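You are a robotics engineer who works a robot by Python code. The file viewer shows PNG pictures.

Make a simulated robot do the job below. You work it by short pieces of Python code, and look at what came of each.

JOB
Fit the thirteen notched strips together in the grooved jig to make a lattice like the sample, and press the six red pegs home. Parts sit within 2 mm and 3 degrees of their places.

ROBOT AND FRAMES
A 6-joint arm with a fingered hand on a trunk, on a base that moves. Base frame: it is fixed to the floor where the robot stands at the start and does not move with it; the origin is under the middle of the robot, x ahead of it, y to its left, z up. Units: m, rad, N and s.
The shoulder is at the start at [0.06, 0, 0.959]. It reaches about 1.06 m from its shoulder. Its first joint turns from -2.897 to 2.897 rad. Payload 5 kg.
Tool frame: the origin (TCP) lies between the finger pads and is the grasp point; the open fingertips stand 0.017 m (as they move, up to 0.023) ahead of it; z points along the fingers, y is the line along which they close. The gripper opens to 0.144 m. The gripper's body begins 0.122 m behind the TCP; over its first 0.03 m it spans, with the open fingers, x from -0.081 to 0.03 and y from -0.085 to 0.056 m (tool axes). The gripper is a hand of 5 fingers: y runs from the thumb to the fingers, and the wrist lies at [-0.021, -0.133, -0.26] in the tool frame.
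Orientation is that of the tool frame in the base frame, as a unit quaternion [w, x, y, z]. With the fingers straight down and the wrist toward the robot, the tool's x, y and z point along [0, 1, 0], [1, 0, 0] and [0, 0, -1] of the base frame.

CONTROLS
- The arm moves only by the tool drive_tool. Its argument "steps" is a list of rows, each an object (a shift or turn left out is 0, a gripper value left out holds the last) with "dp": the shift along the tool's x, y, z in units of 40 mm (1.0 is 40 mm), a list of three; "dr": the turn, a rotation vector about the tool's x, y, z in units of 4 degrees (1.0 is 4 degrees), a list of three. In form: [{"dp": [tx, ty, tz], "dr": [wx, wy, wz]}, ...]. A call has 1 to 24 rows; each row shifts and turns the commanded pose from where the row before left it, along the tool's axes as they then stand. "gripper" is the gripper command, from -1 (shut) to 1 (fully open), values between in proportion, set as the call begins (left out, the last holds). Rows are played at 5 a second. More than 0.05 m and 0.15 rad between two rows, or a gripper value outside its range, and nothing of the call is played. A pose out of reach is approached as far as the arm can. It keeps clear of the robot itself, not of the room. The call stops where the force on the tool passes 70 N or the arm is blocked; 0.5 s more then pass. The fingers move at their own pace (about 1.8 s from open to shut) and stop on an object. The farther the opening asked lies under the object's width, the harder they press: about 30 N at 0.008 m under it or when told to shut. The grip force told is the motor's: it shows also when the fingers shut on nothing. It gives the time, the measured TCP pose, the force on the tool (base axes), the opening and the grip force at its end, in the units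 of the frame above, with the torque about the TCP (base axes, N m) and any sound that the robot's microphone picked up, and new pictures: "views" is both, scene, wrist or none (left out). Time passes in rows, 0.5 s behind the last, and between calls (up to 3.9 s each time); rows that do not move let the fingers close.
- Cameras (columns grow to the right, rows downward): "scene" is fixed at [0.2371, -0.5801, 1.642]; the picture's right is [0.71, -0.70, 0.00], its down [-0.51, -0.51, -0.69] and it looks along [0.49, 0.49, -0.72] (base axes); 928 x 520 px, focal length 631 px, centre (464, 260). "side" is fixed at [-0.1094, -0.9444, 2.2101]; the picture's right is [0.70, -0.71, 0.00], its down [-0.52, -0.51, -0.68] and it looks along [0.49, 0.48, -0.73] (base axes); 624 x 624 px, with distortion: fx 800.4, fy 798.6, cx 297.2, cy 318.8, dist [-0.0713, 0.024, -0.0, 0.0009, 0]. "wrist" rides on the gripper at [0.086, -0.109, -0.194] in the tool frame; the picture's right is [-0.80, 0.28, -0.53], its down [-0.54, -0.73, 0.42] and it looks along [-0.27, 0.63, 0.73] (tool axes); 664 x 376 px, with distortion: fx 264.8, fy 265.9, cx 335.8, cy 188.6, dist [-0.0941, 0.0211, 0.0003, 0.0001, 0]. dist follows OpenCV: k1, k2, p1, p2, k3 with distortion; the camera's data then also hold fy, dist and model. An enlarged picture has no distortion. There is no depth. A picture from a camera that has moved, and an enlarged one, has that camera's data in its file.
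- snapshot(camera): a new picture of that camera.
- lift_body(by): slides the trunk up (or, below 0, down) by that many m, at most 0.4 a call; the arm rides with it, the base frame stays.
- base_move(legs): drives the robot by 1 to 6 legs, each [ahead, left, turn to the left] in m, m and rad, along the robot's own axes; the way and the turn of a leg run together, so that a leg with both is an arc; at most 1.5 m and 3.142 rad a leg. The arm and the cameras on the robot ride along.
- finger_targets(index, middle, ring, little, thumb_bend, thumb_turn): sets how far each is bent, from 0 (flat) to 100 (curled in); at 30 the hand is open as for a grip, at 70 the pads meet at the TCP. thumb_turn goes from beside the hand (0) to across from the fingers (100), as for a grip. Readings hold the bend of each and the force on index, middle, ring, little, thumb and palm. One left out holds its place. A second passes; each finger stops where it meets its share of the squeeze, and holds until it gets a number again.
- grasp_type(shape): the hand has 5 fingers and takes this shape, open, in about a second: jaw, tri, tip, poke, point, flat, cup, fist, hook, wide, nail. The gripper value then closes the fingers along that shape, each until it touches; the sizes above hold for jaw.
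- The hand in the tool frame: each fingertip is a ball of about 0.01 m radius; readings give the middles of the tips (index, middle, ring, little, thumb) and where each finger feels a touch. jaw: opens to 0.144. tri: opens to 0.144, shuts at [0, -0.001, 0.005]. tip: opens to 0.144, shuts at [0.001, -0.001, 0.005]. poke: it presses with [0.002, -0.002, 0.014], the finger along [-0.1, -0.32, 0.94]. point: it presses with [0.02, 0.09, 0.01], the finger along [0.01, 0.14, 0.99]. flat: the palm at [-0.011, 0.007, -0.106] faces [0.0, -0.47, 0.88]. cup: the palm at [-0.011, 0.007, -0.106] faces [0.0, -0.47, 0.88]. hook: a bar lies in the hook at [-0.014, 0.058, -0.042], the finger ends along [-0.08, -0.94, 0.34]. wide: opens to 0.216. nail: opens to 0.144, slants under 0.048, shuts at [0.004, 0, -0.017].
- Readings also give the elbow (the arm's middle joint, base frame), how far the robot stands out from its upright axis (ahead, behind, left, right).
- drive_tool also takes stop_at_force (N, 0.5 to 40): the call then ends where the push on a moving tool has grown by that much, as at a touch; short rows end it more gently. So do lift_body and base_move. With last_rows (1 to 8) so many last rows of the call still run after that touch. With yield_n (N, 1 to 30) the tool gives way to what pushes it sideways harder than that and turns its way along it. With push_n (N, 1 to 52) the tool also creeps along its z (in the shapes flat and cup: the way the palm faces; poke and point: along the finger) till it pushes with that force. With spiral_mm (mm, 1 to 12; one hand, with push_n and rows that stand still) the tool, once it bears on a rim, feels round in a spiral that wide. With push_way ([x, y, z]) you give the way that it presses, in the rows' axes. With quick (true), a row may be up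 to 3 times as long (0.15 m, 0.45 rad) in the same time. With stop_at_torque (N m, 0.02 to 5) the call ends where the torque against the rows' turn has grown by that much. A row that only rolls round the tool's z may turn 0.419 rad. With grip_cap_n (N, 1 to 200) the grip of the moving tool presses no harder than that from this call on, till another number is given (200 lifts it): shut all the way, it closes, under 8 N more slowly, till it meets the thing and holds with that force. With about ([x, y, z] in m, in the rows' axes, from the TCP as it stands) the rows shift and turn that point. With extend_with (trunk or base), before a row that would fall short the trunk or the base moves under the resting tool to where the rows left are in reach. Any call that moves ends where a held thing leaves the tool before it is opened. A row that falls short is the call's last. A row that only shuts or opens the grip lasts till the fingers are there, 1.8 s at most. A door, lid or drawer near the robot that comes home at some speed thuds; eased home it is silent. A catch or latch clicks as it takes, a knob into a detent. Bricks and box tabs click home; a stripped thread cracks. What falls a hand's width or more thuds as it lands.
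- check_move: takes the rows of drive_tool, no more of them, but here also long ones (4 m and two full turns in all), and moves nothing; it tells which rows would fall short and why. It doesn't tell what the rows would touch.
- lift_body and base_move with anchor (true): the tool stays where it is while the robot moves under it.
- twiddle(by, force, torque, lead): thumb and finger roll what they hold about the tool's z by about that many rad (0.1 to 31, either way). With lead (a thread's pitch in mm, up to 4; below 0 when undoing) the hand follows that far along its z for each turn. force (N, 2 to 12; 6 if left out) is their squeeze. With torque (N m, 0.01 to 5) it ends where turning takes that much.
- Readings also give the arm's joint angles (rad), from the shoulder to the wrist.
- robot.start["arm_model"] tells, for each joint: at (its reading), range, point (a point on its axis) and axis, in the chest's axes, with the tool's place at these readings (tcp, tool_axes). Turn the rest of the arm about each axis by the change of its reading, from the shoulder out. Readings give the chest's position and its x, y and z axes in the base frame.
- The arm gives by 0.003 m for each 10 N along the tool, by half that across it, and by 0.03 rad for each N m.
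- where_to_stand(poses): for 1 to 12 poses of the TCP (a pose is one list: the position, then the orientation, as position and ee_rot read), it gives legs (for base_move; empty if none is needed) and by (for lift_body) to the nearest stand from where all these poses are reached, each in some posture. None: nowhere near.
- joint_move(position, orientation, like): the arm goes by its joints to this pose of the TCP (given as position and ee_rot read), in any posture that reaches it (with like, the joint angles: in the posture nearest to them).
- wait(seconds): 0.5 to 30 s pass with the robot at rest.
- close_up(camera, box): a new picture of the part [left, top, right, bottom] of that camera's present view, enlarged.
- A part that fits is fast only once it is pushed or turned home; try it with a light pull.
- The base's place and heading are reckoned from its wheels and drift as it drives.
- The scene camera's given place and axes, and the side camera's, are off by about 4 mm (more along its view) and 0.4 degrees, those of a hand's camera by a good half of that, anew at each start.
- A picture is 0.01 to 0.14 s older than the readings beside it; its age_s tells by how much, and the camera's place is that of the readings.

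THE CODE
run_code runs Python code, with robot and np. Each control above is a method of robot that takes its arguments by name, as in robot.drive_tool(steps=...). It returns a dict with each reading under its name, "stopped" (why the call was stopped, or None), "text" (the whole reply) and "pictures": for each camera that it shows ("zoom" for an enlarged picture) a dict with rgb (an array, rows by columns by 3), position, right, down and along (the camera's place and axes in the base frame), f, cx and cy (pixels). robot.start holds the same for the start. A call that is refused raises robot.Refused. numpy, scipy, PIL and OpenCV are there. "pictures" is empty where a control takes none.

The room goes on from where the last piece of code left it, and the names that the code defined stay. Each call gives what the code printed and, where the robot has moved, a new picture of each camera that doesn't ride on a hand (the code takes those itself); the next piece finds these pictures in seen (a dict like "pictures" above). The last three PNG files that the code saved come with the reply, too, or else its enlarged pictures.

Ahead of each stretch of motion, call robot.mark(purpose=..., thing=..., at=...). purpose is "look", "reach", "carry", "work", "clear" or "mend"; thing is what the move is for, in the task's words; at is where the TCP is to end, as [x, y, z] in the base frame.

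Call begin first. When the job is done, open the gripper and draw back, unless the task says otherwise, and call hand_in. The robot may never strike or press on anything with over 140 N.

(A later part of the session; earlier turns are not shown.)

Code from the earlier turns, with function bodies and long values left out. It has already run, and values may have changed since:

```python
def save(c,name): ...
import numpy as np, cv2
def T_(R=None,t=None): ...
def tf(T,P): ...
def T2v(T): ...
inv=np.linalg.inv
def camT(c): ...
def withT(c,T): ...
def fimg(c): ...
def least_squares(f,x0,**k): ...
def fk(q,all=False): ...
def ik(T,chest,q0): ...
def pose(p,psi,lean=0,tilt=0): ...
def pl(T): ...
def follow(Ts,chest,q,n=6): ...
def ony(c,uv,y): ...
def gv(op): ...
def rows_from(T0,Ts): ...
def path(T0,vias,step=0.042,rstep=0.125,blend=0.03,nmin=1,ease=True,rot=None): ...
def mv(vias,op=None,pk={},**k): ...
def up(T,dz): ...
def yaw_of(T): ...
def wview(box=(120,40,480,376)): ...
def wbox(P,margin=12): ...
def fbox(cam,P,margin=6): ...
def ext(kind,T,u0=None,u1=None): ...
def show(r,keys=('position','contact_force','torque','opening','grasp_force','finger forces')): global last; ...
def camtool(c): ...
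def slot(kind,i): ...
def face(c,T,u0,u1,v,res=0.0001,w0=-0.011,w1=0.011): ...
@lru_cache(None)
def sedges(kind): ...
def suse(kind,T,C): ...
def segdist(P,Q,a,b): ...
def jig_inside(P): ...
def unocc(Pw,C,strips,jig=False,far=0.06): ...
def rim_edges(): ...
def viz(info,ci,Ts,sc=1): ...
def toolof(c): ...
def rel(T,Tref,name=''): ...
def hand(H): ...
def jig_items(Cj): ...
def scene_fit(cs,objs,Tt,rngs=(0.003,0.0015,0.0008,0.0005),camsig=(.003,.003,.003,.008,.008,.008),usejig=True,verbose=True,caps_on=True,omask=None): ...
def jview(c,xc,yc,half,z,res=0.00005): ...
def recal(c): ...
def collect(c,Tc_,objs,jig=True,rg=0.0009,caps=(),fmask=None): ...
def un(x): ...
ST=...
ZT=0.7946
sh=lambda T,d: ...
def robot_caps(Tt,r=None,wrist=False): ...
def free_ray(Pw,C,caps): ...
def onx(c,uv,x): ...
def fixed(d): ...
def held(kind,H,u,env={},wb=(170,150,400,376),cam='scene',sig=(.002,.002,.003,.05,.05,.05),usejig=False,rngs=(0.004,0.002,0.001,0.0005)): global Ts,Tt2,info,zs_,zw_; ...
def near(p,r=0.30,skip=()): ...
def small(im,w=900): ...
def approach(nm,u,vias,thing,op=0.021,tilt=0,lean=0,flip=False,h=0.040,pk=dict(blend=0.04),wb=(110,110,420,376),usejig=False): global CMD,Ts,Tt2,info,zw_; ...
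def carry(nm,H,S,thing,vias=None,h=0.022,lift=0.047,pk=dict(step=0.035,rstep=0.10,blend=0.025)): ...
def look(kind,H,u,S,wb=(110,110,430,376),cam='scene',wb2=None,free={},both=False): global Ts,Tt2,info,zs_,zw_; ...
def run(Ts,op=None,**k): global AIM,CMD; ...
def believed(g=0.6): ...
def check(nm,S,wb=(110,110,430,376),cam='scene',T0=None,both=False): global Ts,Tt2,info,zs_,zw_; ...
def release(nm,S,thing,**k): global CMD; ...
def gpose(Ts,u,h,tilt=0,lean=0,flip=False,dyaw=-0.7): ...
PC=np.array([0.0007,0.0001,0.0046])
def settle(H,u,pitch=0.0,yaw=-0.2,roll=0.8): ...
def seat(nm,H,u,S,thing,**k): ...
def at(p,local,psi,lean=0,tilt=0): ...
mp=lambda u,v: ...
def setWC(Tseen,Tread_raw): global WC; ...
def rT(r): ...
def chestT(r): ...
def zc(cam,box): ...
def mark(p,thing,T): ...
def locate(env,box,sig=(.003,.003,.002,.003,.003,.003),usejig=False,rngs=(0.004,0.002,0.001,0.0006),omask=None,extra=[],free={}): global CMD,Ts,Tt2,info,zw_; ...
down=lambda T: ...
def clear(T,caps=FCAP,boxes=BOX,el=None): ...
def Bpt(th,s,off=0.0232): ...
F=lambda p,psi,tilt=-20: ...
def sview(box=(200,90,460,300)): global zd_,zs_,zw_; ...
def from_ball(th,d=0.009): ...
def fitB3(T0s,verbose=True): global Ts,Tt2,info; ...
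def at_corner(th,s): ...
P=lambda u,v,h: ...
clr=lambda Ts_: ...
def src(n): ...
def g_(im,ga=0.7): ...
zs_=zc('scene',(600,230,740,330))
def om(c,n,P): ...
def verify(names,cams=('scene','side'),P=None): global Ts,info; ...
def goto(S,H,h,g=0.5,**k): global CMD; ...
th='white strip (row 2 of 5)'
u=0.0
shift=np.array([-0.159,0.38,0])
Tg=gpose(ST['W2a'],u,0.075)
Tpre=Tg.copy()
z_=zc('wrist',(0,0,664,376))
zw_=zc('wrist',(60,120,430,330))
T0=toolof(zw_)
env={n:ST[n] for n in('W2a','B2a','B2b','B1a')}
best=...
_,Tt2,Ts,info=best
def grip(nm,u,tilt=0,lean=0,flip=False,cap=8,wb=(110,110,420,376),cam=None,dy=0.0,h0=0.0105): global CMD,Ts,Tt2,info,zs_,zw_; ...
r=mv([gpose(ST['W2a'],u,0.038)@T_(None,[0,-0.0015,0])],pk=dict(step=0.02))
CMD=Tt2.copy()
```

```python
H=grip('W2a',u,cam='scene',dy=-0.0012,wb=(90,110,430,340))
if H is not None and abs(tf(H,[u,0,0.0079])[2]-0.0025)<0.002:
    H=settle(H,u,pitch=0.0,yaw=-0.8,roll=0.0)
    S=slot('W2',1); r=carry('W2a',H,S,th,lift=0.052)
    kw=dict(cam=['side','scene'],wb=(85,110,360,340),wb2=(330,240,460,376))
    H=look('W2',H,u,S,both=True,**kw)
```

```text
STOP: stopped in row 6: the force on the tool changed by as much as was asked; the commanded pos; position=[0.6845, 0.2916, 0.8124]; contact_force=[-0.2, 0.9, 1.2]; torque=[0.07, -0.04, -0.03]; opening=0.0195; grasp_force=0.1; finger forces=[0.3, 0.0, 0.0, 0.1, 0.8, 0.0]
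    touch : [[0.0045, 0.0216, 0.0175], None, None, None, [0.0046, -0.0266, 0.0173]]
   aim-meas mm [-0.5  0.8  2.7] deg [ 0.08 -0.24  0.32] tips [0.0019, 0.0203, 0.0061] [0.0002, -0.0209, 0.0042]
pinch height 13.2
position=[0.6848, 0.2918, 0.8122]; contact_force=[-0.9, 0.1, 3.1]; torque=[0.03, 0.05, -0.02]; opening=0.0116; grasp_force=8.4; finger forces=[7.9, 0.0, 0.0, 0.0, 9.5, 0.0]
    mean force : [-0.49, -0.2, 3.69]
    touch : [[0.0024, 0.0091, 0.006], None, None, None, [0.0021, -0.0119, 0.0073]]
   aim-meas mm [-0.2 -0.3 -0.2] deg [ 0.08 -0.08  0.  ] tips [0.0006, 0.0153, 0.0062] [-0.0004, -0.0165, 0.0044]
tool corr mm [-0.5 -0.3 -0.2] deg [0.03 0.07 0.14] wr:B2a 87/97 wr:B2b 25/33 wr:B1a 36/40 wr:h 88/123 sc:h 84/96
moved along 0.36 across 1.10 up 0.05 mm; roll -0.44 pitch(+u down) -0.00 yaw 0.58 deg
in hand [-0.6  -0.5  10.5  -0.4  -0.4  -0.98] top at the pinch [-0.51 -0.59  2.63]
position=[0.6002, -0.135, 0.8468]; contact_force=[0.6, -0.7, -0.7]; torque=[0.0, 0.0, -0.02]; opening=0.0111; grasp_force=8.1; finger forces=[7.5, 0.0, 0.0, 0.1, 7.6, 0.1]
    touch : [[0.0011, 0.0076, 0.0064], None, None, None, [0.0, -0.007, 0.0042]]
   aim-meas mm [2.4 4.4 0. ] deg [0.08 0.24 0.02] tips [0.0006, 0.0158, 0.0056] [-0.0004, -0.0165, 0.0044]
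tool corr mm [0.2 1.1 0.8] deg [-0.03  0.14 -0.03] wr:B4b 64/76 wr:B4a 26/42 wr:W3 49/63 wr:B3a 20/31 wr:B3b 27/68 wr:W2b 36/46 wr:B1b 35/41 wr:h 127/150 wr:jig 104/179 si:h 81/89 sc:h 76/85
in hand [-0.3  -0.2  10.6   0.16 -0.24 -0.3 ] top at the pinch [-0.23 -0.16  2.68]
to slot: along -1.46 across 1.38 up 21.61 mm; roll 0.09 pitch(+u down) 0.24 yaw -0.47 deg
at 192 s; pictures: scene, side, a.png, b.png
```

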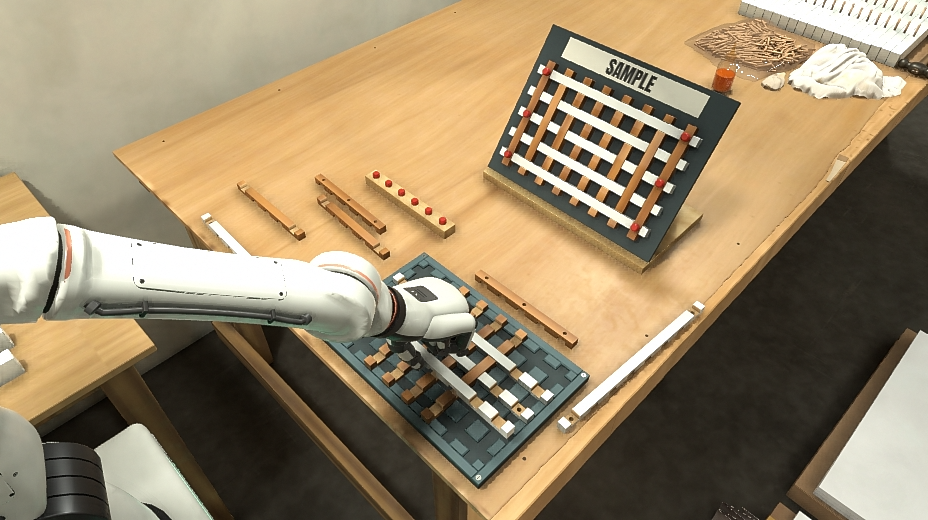

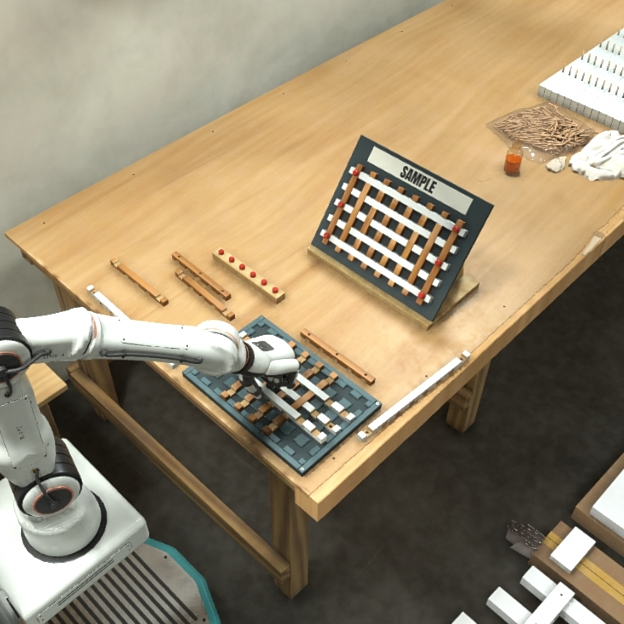

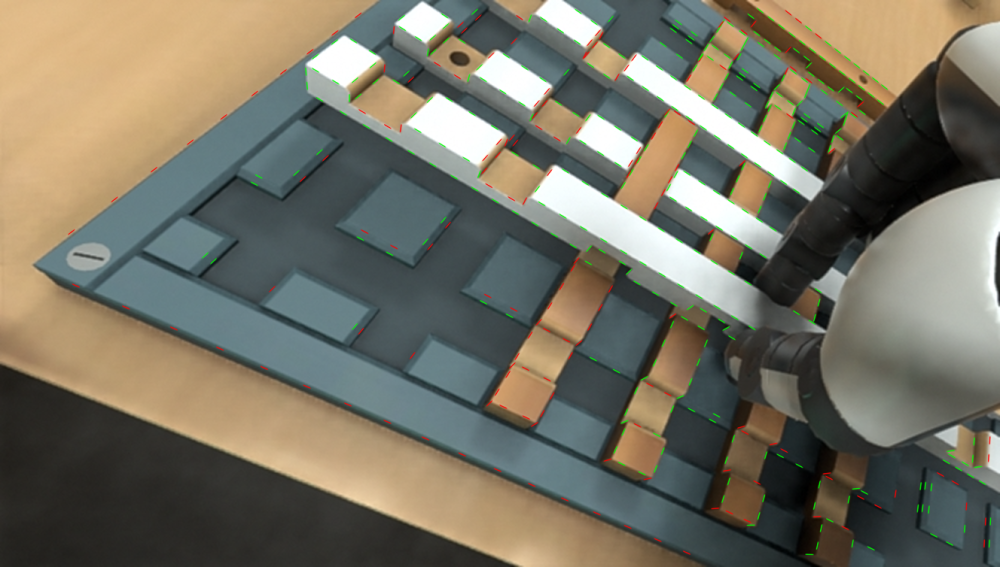

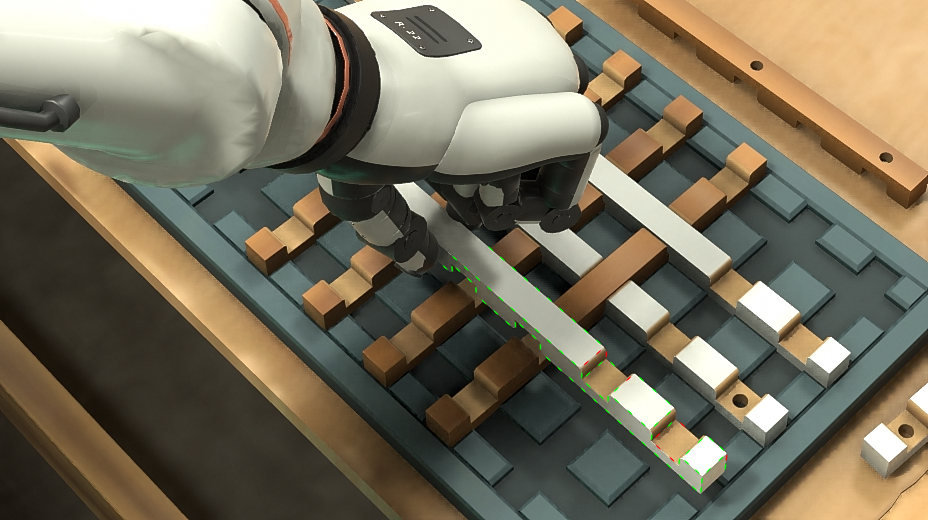

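```python
H,ok=seat('W2a',H,u,S,th,**kw); print(ok)
```

```text
seen-aim mm [-1.7 -1.8  0.3] deg [-0.06  0.01 -0.03]
position=[0.6028, -0.1329, 0.834]; contact_force=[0.5, 0.6, 0.0]; torque=[0.01, 0.0, 0.01]; opening=0.0111; grasp_force=8.0; finger forces=[7.6, 0.0, 0.0, 0.0, 7.8, 0.1]
    touch : [[0.0001, 0.0078, 0.0055], None, None, None, [-0.0001, -0.0087, 0.0041]]
   aim-meas mm [ 0.   1.4 -1.3] deg [ 0.01  0.24 -0.07] tips [0.0006, 0.0158, 0.0056] [-0.0004, -0.0165, 0.0044]
tool corr mm [ 0.6 -1.1  0.2] deg [ 0.05  0.12 -0.02] wr:B4b 66/77 wr:B4a 20/30 wr:W3 46/62 wr:B3a 23/33 wr:B3b 32/71 wr:W2b 32/40 wr:B1b 29/35 wr:h 124/145 wr:jig 119/179 si:h 80/86 sc:h 76/83
in hand [-0.2  -0.1  10.7   0.13 -0.22 -0.24] top at the pinch [-0.16 -0.09  2.78]
to slot: along 0.40 across -0.09 up 9.42 mm; roll -0.03 pitch(+u down) 0.07 yaw -0.18 deg
   seen-aim mm [0.3 0.  1. ] deg [-0.   -0.1   0.11]
position=[0.6021, -0.1334, 0.8304]; contact_force=[-0.1, 0.9, 0.2]; torque=[-0.01, 0.0, -0.01]; opening=0.0111; grasp_force=8.4; finger forces=[7.8, 0.0, 0.0, 0.0, 7.8, 0.0]
    touch : [[0.0008, 0.0092, 0.0065], None, None, None, [0.0001, -0.0081, 0.0054]]
   aim-meas mm [0.4 2.  1.5] deg [ 0.2   0.22 -0.13] tips [0.0006, 0.0158, 0.0056] [-0.0004, -0.0165, 0.0044]
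tool corr mm [-0.4  1.5 -0.6] deg [-0.09  0.22  0.04] wr:B4b 73/82 wr:B4a 22/29 wr:W3 43/57 wr:B3a 25/30 wr:B3b 24/66 wr:W2b 31/38 wr:B1b 27/33 wr:h 91/114 wr:jig 115/167 si:h 15/59 sc:h 54/63
in hand [-0.1  -0.1  10.7  -0.22  0.11 -0.15] top at the pinch [-0.09 -0.09  2.83]
to slot: along 0.47 across 0.22 up 4.93 mm; roll -0.41 pitch(+u down) -0.29 yaw -0.24 deg
position=[0.6023, -0.1331, 0.8299]; contact_force=[-0.9, -0.2, 2.3]; torque=[0.02, 0.04, 0.01]; opening=0.0228; grasp_force=7.0; finger forces=[0.5, 0.0, 0.1, 0.0, 1.4, 0.0]
    mean force : [-0.12, 0.01, 0.67]
    touch : [[0.0051, 0.0206, 0.0172], None, None, None, [0.005, -0.0258, 0.0173]]
   aim-meas mm [ 0.5  1.5 -0. ] deg [-0.02  0.18  0.01] tips [0.0009, 0.0189, 0.0049] [-0.0004, -0.0207, 0.0043]
tool corr mm [-0.4  1.4 -0.7] deg [-0.09  0.3   0.  ] wr:B4b 47/62 wr:B4a 15/20 wr:W3 40/50 wr:B3a 11/13 wr:B3b 28/72 wr:W2b 30/39 wr:B1b 22/33 wr:h 58/72 wr:jig 66/107 si:h 61/66 sc:h 56/62
W2a to slot: along 0.12 across 0.08 up 2.72 mm; roll 1.88 pitch(+u down) 0.13 yaw -0.12 deg
True
at 197 s; pictures: scene, side, a.png
```

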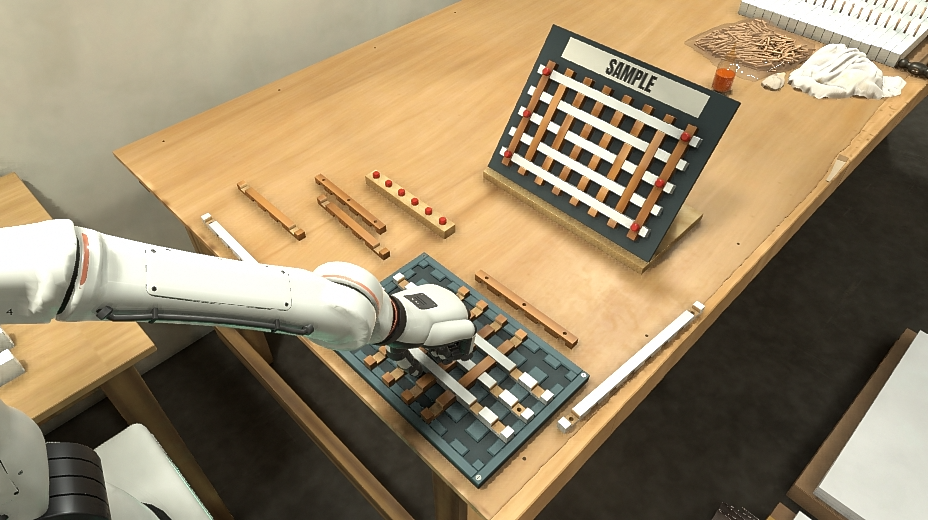

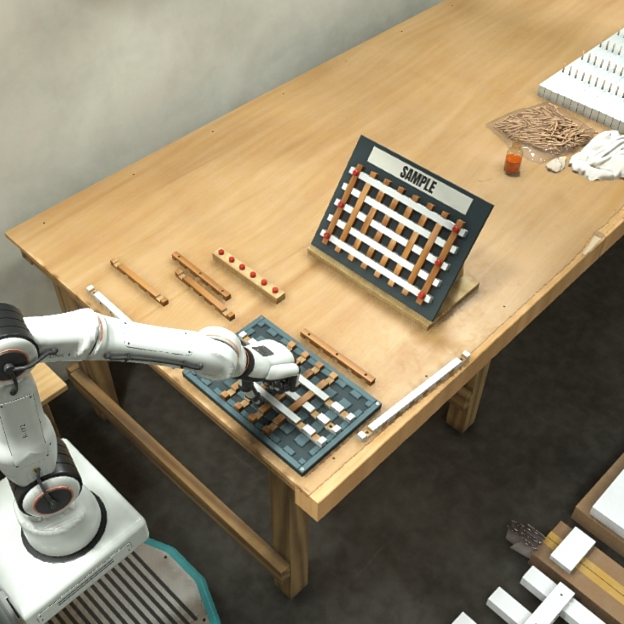

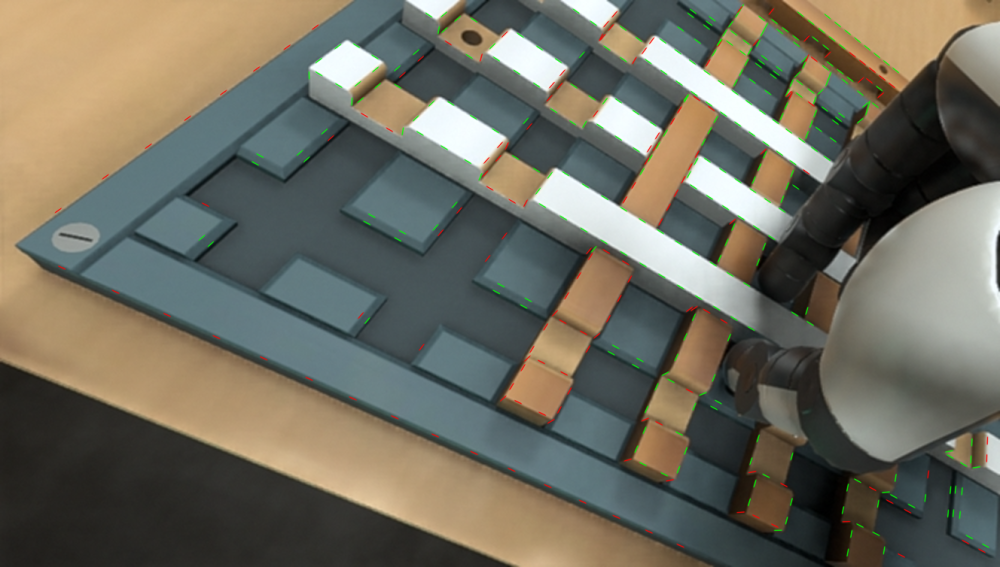

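```python
v=check('W2a',S,cam=['side','scene'],wb=(85,110,360,340),both=True)
z_=zc('scene',(420,350,530,450)); save(z_['rgb'],'c.png')
```

```text
tool corr mm [-0.4  1.4 -0.7] deg [-0.09  0.32  0.01] wr:B4b 46/62 wr:B4a 15/20 wr:W3 41/50 wr:B3a 11/13 wr:B3b 28/72 wr:W2b 26/40 wr:B1b 22/33 wr:h 57/72 wr:jig 70/108 si:h 61/66 sc:h 56/62
W2a to slot: along 0.13 across 0.05 up 2.72 mm; roll 1.72 pitch(+u down) 0.13 yaw -0.12 deg
at 197 s; pictures: a.png, b.png, c.png
```

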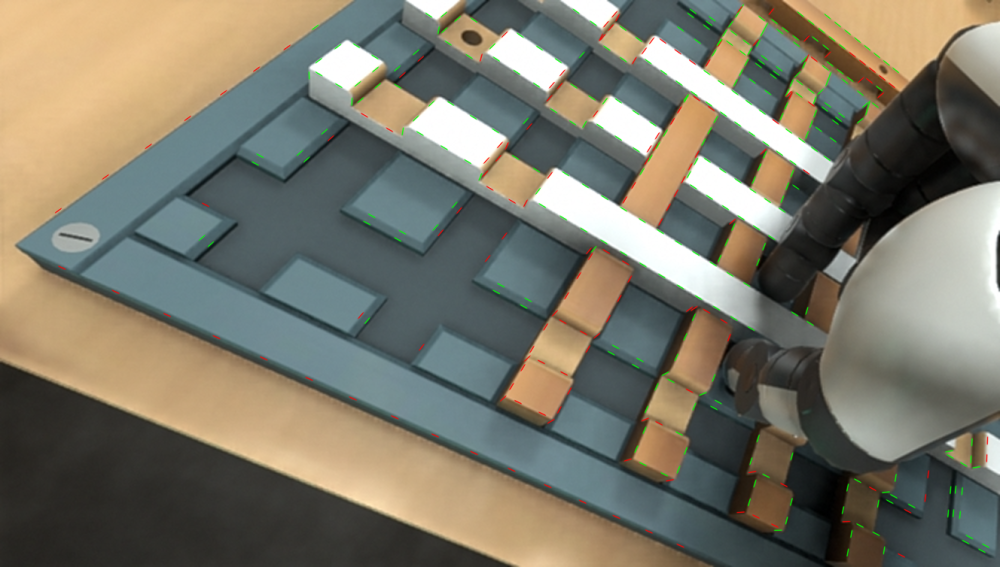

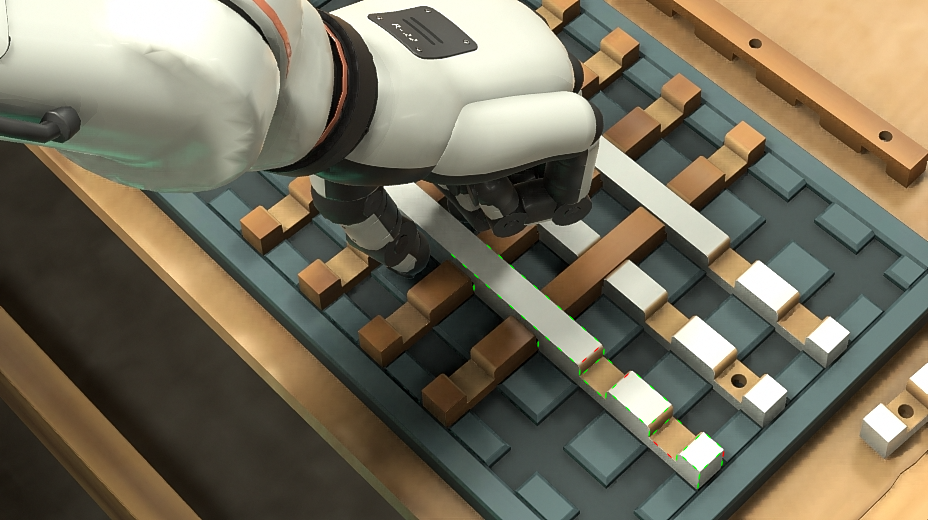

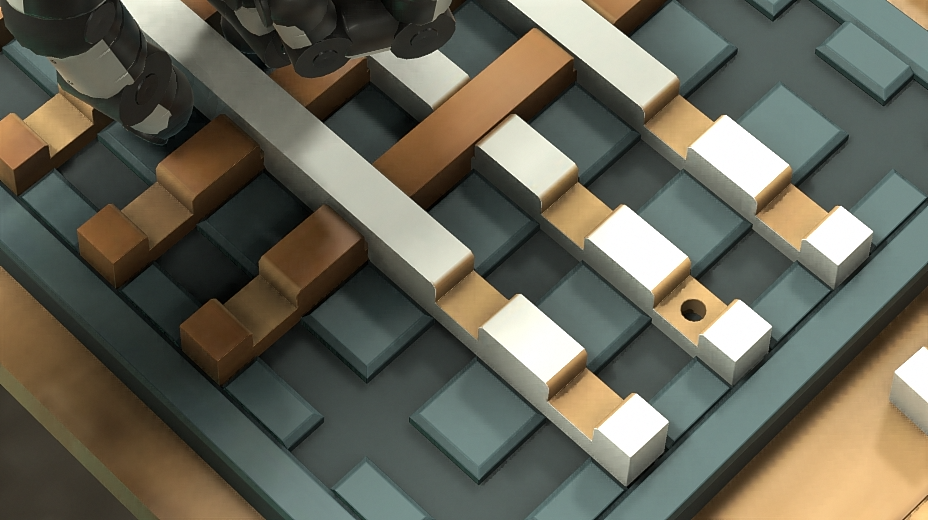

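```python
def press(nm,S,thing,u=0.0,F_=8,**k):
    global CMD
    CMD=Tt2.copy(); Tp=gpose(S,u,0.0)@T_(None,[0,-0.0008,0]); Tp[:3,:3]=CMD[:3,:3]; zt=S[2,3]+0.008
    def hz(h): T=Tp.copy(); T[2,3]=zt+h+0.005; return T      # h: height of the fingertip middles over the flush top
    mark('work',thing+': press it flush',hz(0.009))
    r=run(path(CMD,[hz(0.019)],step=0.008,nmin=2))
    r=run([hz(0.019),hz(0.017)]+path(hz(0.017),[hz(0.005)],step=0.004,ease=False),op=0.0,stop_at_force=F_)
    return check(nm,S,**k)
v=press('W2a',S,th,cam=['side','scene'],wb=(85,110,360,340),both=True)
```

```text
STOP: stopped in row 5: the held thing left the tool; the commanded pose is now the measured one; position=[0.6015, -0.1336, 0.8392]; contact_force=[-0.2, 0.5, -0.1]; torque=[-0.03, -0.01, -0.03]; opening=0.0194; grasp_force=0.0; finger forces=[0.0, 0.0, 0.0, 0.0, 0.0, 0.0]
   aim-meas mm [-0.2  1.6 -7.1] deg [-0.01  0.42 -0.01] tips [0.0006, 0.0203, 0.0054] [-0.0004, -0.0207, 0.0043]
STOP: stopped in row 6: the force on the tool changed by as much as was asked; the commanded pos; position=[0.6042, -0.1345, 0.8382]; contact_force=[-0.7, 0.1, 3.1]; torque=[0.03, 0.04, 0.0]; opening=0.0; grasp_force=7.7; finger forces=[0.1, 0.1, 0.0, 0.1, 0.0, 0.1]
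   aim-meas mm [ 0.7 -1.2  5.9] deg [ 0.31 -0.06 -0.01] tips [0.0019, 0.0066, 0.006] [0.0007, -0.0087, 0.0042]
tool corr mm [-0.3 -0.2 -0.3] deg [ 0.02  0.21 -0.  ] wr:B4b 48/63 wr:B4a 16/25 wr:W3 45/55 wr:B3a 9/12 wr:B3b 30/73 wr:W2b 34/44 wr:B1b 28/37 wr:h 57/75 wr:jig 76/122 si:h 55/62 sc:h 54/61
W2a to slot: along 0.15 across 0.17 up -0.07 mm; roll -0.67 pitch(+u down) 0.01 yaw -0.04 deg
at 200 s; pictures: scene, side, a.png, b.png
```

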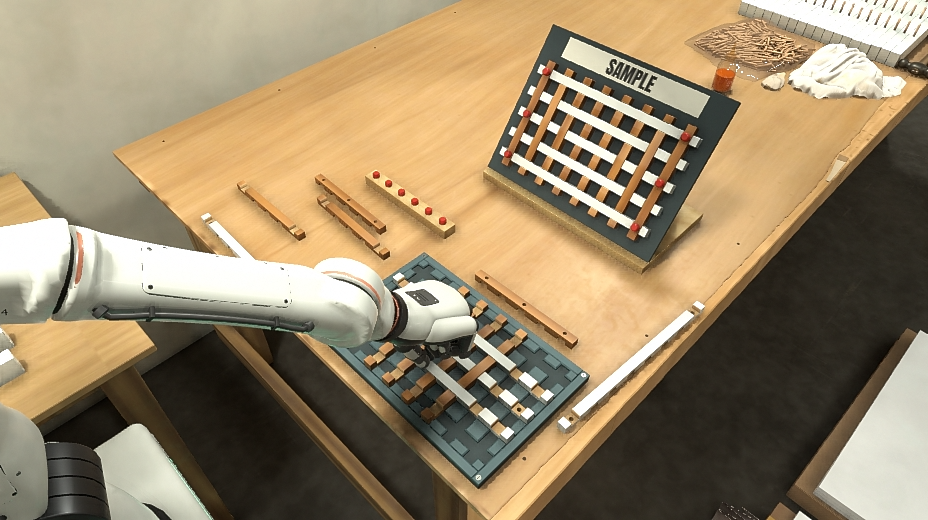

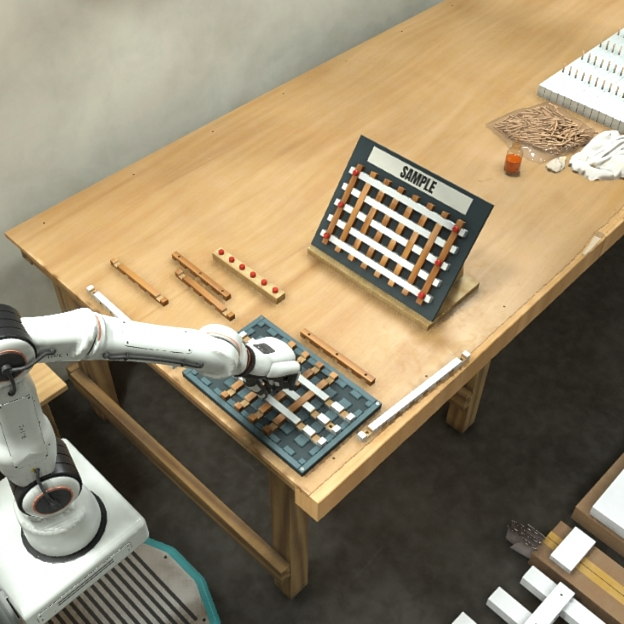

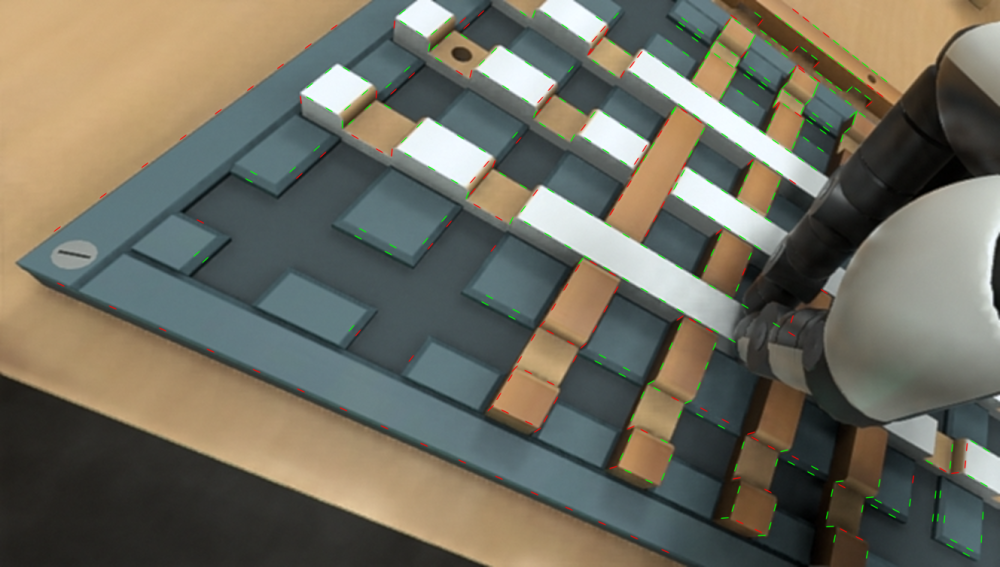

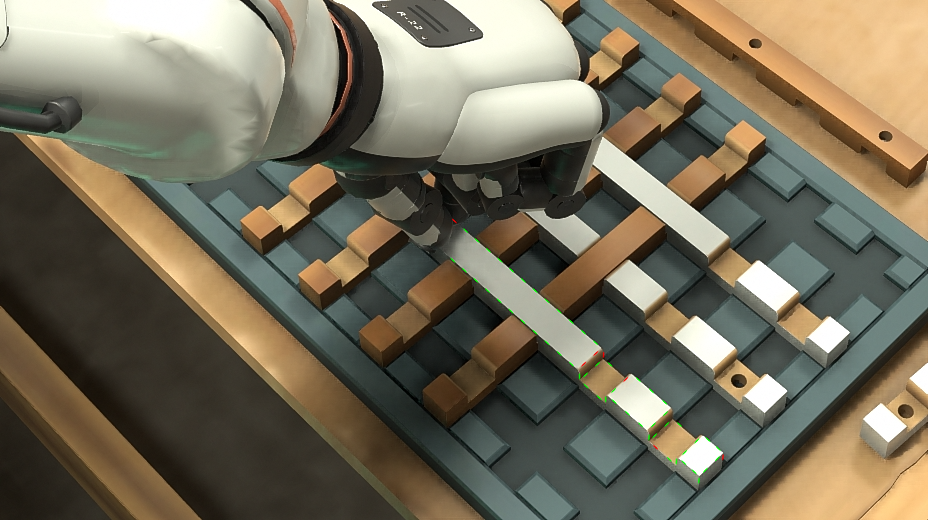

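```python
def release(nm,S,thing,**k):
    global CMD
    CMD=Tt2.copy(); mark('clear',thing,up(CMD,0.04)); r=run([CMD]*3,op=0.0215); v=check(nm,S,**k); CMD=Tt2.copy(); return v
def good(H,u): 
    if H is None: return False
    p=tf(H,[u,0,0.0079]); return abs(p[2]-0.0025)<0.002 and abs(p[1])<0.002 and abs(p[0])<0.005 and last['opening']>0.009
th='brown strip (col. 7 of 8)'; u=-0.022; nm='B2a'; CMD=Tt2.copy()
S=slot('B2',6); ch=chestT(last); q0=np.array(last['joint angles'])
V=[gpose(ST[nm],u,0.04),at([0.64,0.15,ZT+0.07],PC,-45),at(S[:3,3]+[u,0,0.03],PC,-90),at(slot('B2',1)[:3,3]+[-0.066,0,0.01],PC,-90),at(slot('B1',0)[:3,3]+[-0.022,0,0.01],PC,-90)]
for (q_,e_),Tv in zip(follow(V,ch,q0,n=12),V): print(np.round(q_,2),np.round(e_,4))
Tg=gpose(ST[nm],u,0.04); va=up(Tg,0.025); va[:3,3]+=[0,-0.04,0]
approach(nm,u,[up(CMD,0.035),va],th,op=0.0215,wb=(90,110,430,340))
p=tf(inv(ST[nm])@Tt2,PC)
if abs(p[1])<0.005 and abs(p[0]-u)<0.005:
    H=grip(nm,u,cam='scene',wb=(90,110,430,340))
    if good(H,u):
        H=settle(H,u,pitch=-1.0,yaw=-0.5,roll=0.0); r=carry(nm,H,S,th,lift=0.052)
        kw=dict(cam=['side','scene'],wb=(110,110,430,376))
        H=look(nm[:2],H,u,S,both=True,**kw)
```

```text
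[-0.78  0.39  0.    1.7  -0.94  0.82  1.06] 0.0
[-0.61  0.25  0.    1.82 -1.09  1.27  1.41] 0.0
[-0.33  0.3   0.    1.81 -1.1   1.59  1.68] 0.0
[ 0.12  0.15  0.    2.06 -1.11  1.19  1.58] 0.0
[ 0.2   0.28  0.    1.89 -1.1   1.17  1.5 ] 0.0
position=[0.6362, 0.3474, 0.8363]; contact_force=[-0.5, -0.1, -0.2]; torque=[0.02, 0.0, 0.0]; opening=0.0238; grasp_force=0.0; finger forces=[0.1, 0.0, 0.0, 0.0, 0.0, 0.1]
   aim-meas mm [ 0.8  2.5 -2.9] deg [0.08 0.4  0.09] tips [0.0009, 0.0196, 0.0049] [0.0, -0.022, 0.0038]
tool corr mm [-0.   0.5 -0.3] deg [0.13 0.03 0.08] wr:W1a 16/18 wr:B2a 48/61 wr:B2b 4/5 wr:B1a 19/24
pinch in strip frame [-21.5   0.3  29.9]
STOP: stopped in row 6: the force on the tool changed by as much as was asked; the commanded pos; position=[0.6376, 0.348, 0.8128]; contact_force=[-0.5, -0.1, 0.2]; torque=[-0.02, -0.03, 0.02]; opening=0.0192; grasp_force=8.2; finger forces=[4.0, 0.1, 0.1, 0.0, 4.4, 0.0]
    touch : [[0.001, 0.0082, 0.0053], None, None, None, [0.001, -0.0089, 0.0045]]
   aim-meas mm [0.2 1.1 3.1] deg [0.08 0.4  0.09] tips [0.0013, 0.0154, 0.0046] [0.0004, -0.0171, 0.0029]
pinch height 13.6
position=[0.6378, 0.3482, 0.8126]; contact_force=[-0.1, -0.4, 4.2]; torque=[0.0, -0.02, -0.04]; opening=0.0183; grasp_force=7.9; finger forces=[6.9, 0.1, 0.0, 0.0, 6.6, 0.1]
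    mean force : [-0.27, -0.35, 3.64]
    touch : [[0.0024, 0.0095, 0.0085], None, None, None, [0.0013, -0.0115, 0.0064]]
   aim-meas mm [-0.2 -0.2 -0.2] deg [-0. -0.  0.] tips [0.0013, 0.0154, 0.0046] [0.0004, -0.0171, 0.0029]
tool corr mm [ 0.8  0.2 -0.7] deg [ 0.04 -0.11  0.18] wr:W1a 13/13 wr:B1a 19/24 wr:h 46/58 sc:h 47/50
moved along 0.23 across -0.11 up -0.02 mm; roll 0.05 pitch(+u down) 0.00 yaw 0.12 deg
in hand [22.7  -0.7   9.7   0.1   0.28 -0.9 ] top at the pinch [ 0.68 -0.32  1.9 ]
position=[0.6234, -0.0248, 0.8416]; contact_force=[-0.2, 0.1, 0.8]; torque=[0.0, -0.01, -0.01]; opening=0.0181; grasp_force=8.4; finger forces=[5.2, 0.0, 0.0, 0.0, 5.2, 0.1]
    touch : [[0.0004, 0.008, 0.0042], None, None, None, [0.001, -0.0079, 0.0026]]
   aim-meas mm [ 1.5 -1.5 -4.4] deg [-0.23  0.2   0.29] tips [0.0013, 0.0154, 0.0046] [0.0011, -0.0173, 0.0034]
tool corr mm [ 1.3 -1.5  0.7] deg [ 0.11 -0.09  0.19] wr:B4b 26/39 wr:B4a 7/25 wr:W3 50/82 wr:B3a 5/20 wr:B3b 26/40 wr:W2b 40/70 wr:W2a 25/55 wr:B1b 12/18 wr:h 58/62 wr:jig 44/109 si:h 45/58 sc:h 48/57
in hand [22.9  -0.3  11.    0.79 -2.74 -0.12] top at the pinch [ 1.33 -0.17  2.01]
to slot: along -0.62 across 0.33 up 16.00 mm; roll 1.16 pitch(+u down) 1.94 yaw -0.25 deg
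at 212 s; pictures: scene, side, a.png, b.png
```

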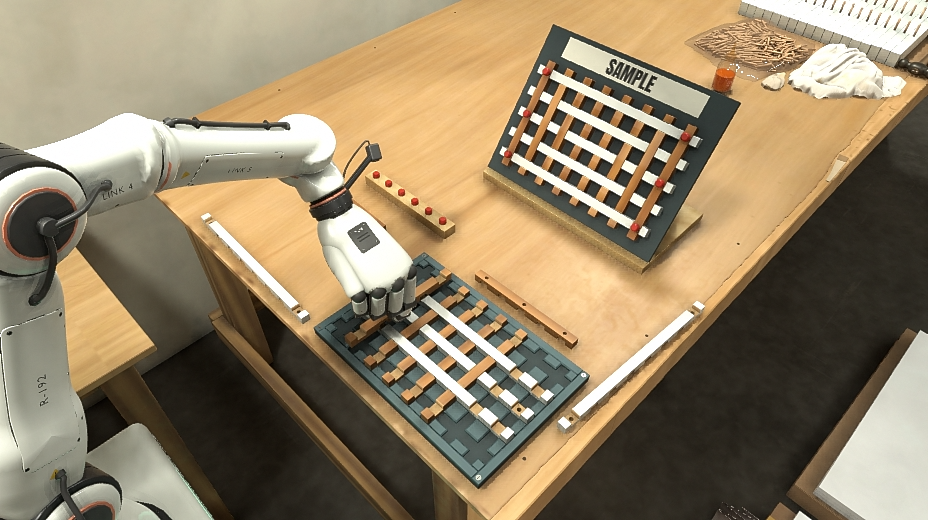

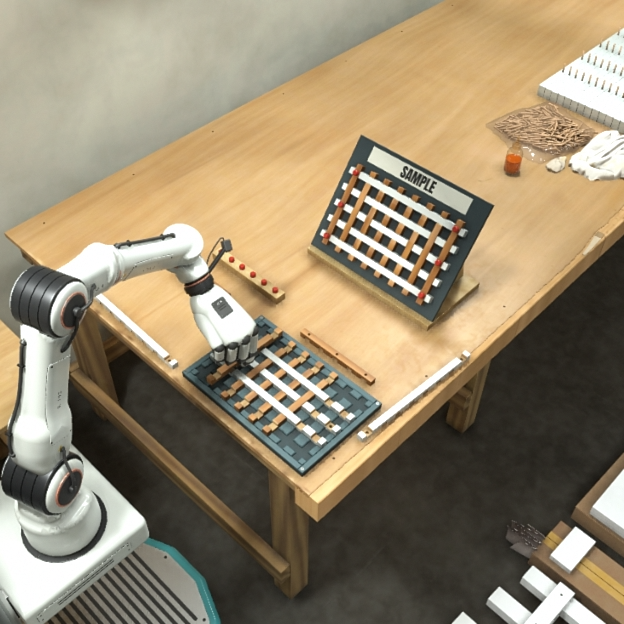

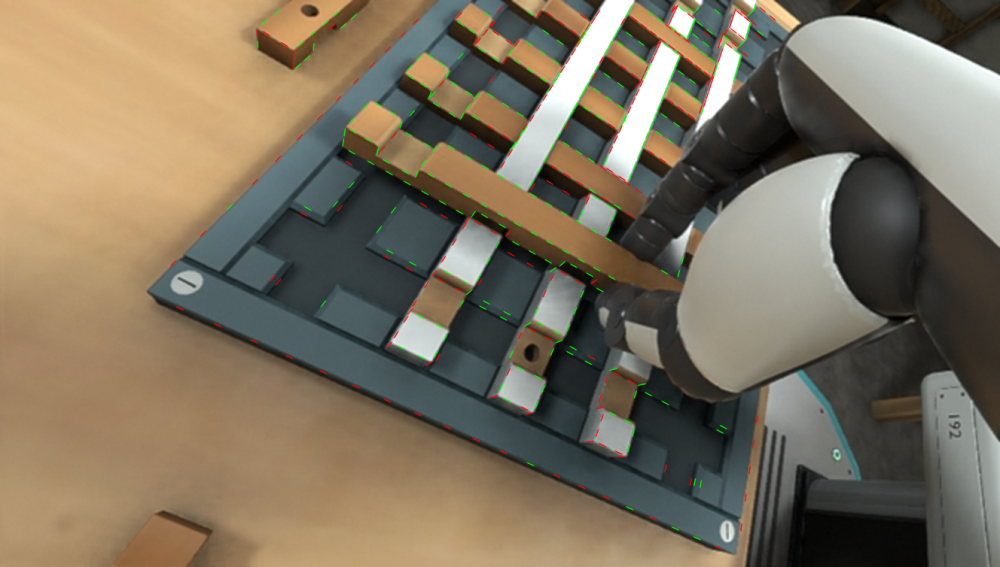

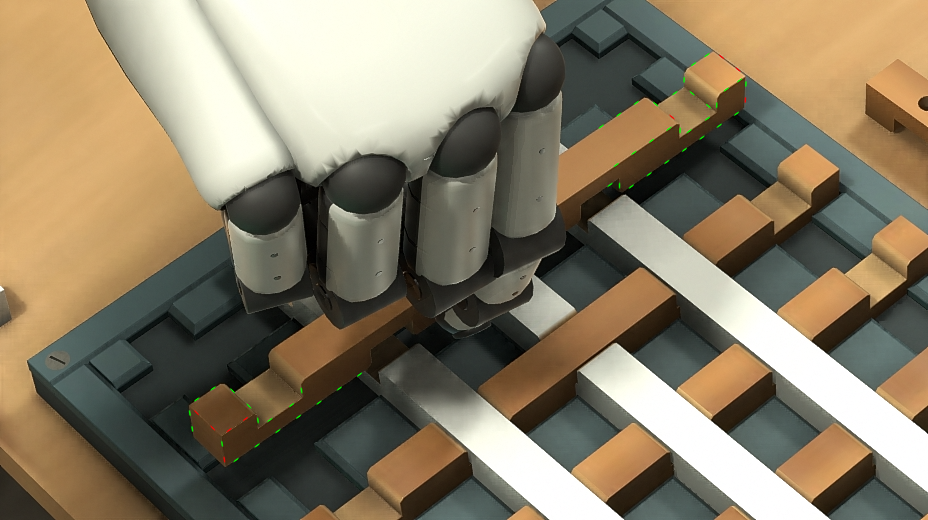

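```python
OPR=0.025
def release(nm,S,thing,**k):
    global CMD
    CMD=Tt2.copy(); mark('clear',thing,up(CMD,0.04)); r=run([CMD]*3,op=OPR); v=check(nm,S,**k); CMD=Tt2.copy(); return v
H,ok=seat(nm,H,u,S,th,**kw); print(ok)
```

```text
seen-aim mm [-1.  -0.4  5.1] deg [ 0.36 -0.21 -0.12]
position=[0.6228, -0.0251, 0.8322]; contact_force=[-0.2, 0.4, -0.2]; torque=[-0.01, 0.03, -0.02]; opening=0.0181; grasp_force=8.1; finger forces=[5.2, 0.1, 0.1, 0.0, 5.2, 0.0]
    touch : [[0.0012, 0.0076, 0.0057], None, None, None, [0.0009, -0.0078, 0.0033]]
   aim-meas mm [ 1.5 -1.9 -2.4] deg [-0.32  0.22 -0.1 ] tips [0.0013, 0.0154, 0.0046] [0.0011, -0.0173, 0.0034]
tool corr mm [ 1.1 -1.9  1.4] deg [0.02 0.02 0.07] wr:B4b 27/41 wr:B4a 7/28 wr:W3 42/75 wr:B3a 7/23 wr:B3b 24/40 wr:W2b 40/71 wr:W2a 14/50 wr:B1b 14/18 wr:h 55/60 wr:jig 48/113 si:h 52/56 sc:h 52/56
in hand [22.8  -0.4  10.9   0.76 -2.9  -0.18] top at the pinch [ 1.24 -0.24  1.93]
to slot: along -0.31 across -0.56 up 8.72 mm; roll 0.21 pitch(+u down) 0.27 yaw -0.16 deg
   seen-aim mm [-0.3  0.6  1.8] deg [ 0.23 -0.1   0.23]
STOP: stopped in row 4: the force on the tool changed by as much as was asked; the commanded pos; position=[0.6237, -0.0245, 0.8292]; contact_force=[0.3, -0.1, -0.1]; torque=[-0.01, 0.02, 0.01]; opening=0.018; grasp_force=8.1; finger forces=[5.3, 0.0, 0.0, 0.0, 6.2, 0.0]
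    touch : [[0.0012, 0.0084, 0.0047], None, None, None, [0.0006, -0.0084, 0.0044]]
   aim-meas mm [ 0.5 -1.3  1.2] deg [0.27 0.04 0.44] tips [0.0013, 0.0154, 0.0046] [0.0005, -0.0168, 0.003]
tool corr mm [ 0.7 -1.4  1.3] deg [0.08 0.   0.14] wr:B4b 27/42 wr:B4a 7/25 wr:W3 40/74 wr:B3a 7/23 wr:B3b 26/41 wr:W2b 42/73 wr:W2a 13/46 wr:B1b 13/17 wr:h 46/48 wr:jig 44/107 si:h 38/42 sc:h 40/42
in hand [22.6  -0.4  11.    1.26 -2.61 -0.11] top at the pinch [ 0.97 -0.22  2.1 ]
to slot: along -0.28 across -0.13 up 4.77 mm; roll 0.38 pitch(+u down) -0.25 yaw 0.23 deg
position=[0.6238, -0.0247, 0.8293]; contact_force=[-0.3, -0.3, 0.2]; torque=[0.02, 0.0, 0.05]; opening=0.0243; grasp_force=0.1; finger forces=[0.1, 0.0, 0.0, 0.0, 0.3, 0.0]
    mean force : [0.19, -0.08, 0.31]
    touch : [None, None, None, None, [0.0041, -0.0239, 0.0163]]
   aim-meas mm [ 0.4 -1.2  0.4] deg [ 0.15 -0.    0.14] tips [0.0004, 0.0187, 0.0049] [0.0004, -0.0218, 0.003]
tool corr mm [ 0.8 -1.5  1.1] deg [ 0.11 -0.03  0.18] wr:B4b 27/42 wr:B4a 8/27 wr:W3 38/79 wr:B3a 7/23 wr:B3b 26/41 wr:W2b 48/75 wr:W2a 21/47 wr:B1b 13/17 wr:h 30/43 wr:jig 47/103 si:h 39/40 sc:h 38/40
B2a to slot: along -0.35 across -0.14 up -0.17 mm; roll -0.13 pitch(+u down) -0.08 yaw 0.01 deg
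True
at 216 s; pictures: scene, side, a.png
```

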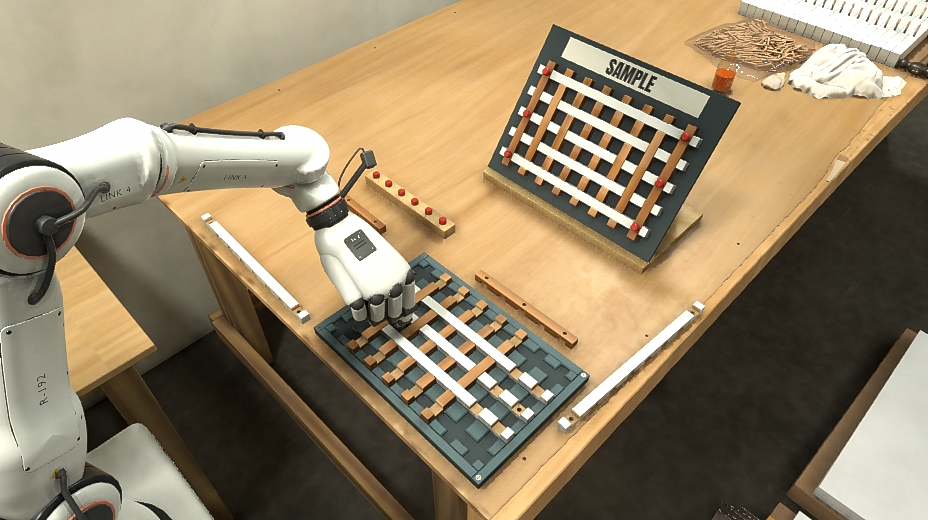

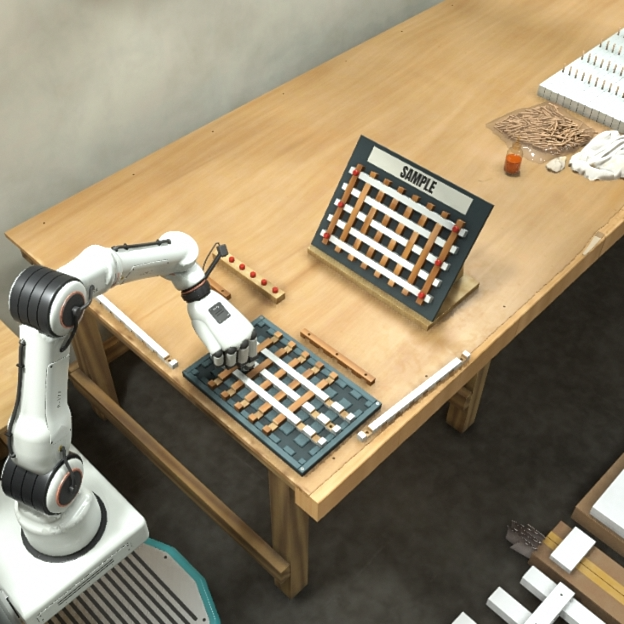

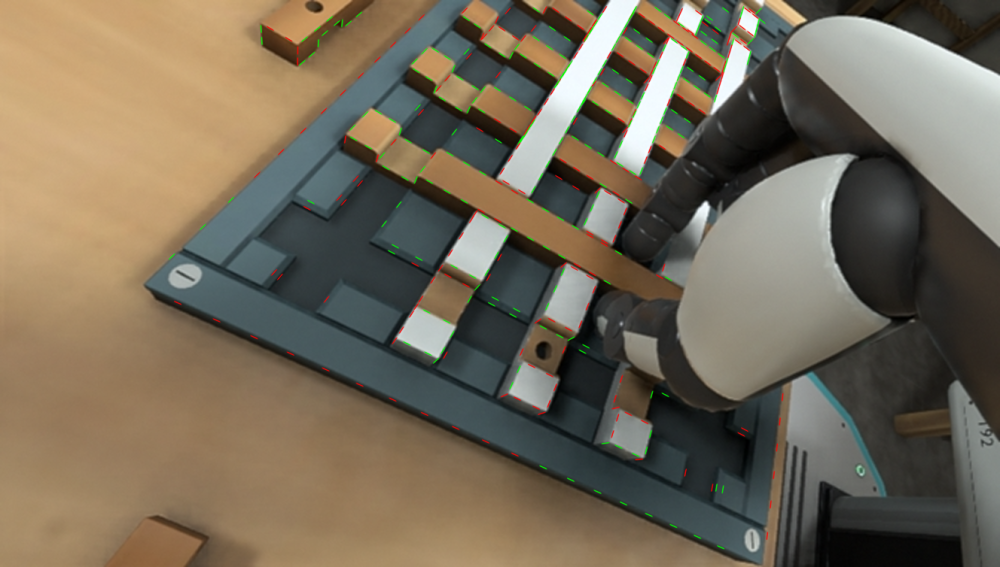

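```python
th='brown strip (col. 2 of 8)'; u=-0.066; nm='B2b'; S=slot('B2',1)
Tg=gpose(ST[nm],u,0.04); va=up(Tg,0.022); va[:3,3]+=[-0.01,-0.02,0]
approach(nm,u,[up(CMD,0.04),va],th,op=None,wb=(90,110,430,340))
p=tf(inv(ST[nm])@Tt2,PC); print(last['fingertips'][0],last['fingertips'][4])
if abs(p[1])<0.005 and abs(p[0]-u)<0.005:
    H=grip(nm,u,cam='scene',wb=(90,110,430,340),dy=0.001)
```

```text
position=[0.7236, 0.1498, 0.8387]; contact_force=[-0.3, -0.7, 0.8]; torque=[0.0, 0.01, -0.02]; opening=0.0243; grasp_force=0.0; finger forces=[0.0, 0.0, 0.1, 0.0, 0.1, 0.0]
   aim-meas mm [ 0.  -1.  -0.5] deg [ 0.16 -0.   -0.01] tips [0.0002, 0.0234, 0.0061] [0.0003, -0.0237, 0.0044]
tool corr mm [ 1.6  0.7 -0.9] deg [0.2  0.07 0.04] wr:B2b 68/83 wr:B1a 68/79
pinch in strip frame [-66.   -2.3  33.1]
[0.0002, 0.0234, 0.0061] [0.0003, -0.0237, 0.0044]
STOP: stopped in row 7: the force on the tool changed by as much as was asked; the commanded pos; position=[0.7226, 0.1485, 0.8124]; contact_force=[0.8, 0.1, 0.4]; torque=[-0.01, -0.03, -0.02]; opening=0.0254; grasp_force=0.1; finger forces=[0.7, 0.1, 0.0, 0.1, 0.0, 0.0]
    touch : [[0.0046, 0.0253, 0.018], None, None, None, None]
   aim-meas mm [1.4 1.  2.7] deg [ 0.16 -0.   -0.17] tips [0.0012, 0.0221, 0.0063] [0.0003, -0.0237, 0.0044]
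pinch height 13.2
position=[0.7222, 0.1485, 0.8135]; contact_force=[0.5, -1.2, 4.6]; torque=[0.01, -0.04, 0.01]; opening=0.0125; grasp_force=8.2; finger forces=[10.4, 0.0, 0.1, 0.1, 8.0, 0.0]
    mean force : [0.72, -0.66, 3.72]
    touch : [[0.0019, 0.0096, 0.0089], None, None, None, [0.0016, -0.0106, 0.0049]]
   aim-meas mm [0.  0.4 1.1] deg [ 0.32 -0.01 -0.08] tips [0.001, 0.0144, 0.0061] [-0.0006, -0.0175, 0.0044]
tool corr mm [1.  0.7 0.7] deg [0.15 0.01 0.11] wr:B1a 63/67 wr:h 73/80 sc:h 32/32
moved along 0.27 across 0.98 up -0.25 mm; roll -0.07 pitch(+u down) 0.06 yaw 0.17 deg
in hand [67.5  -3.1  10.8   0.1  -0.28 -1.06] top at the pinch [ 1.51 -1.85  2.62]
at 224 s; pictures: scene, side, a.png
```

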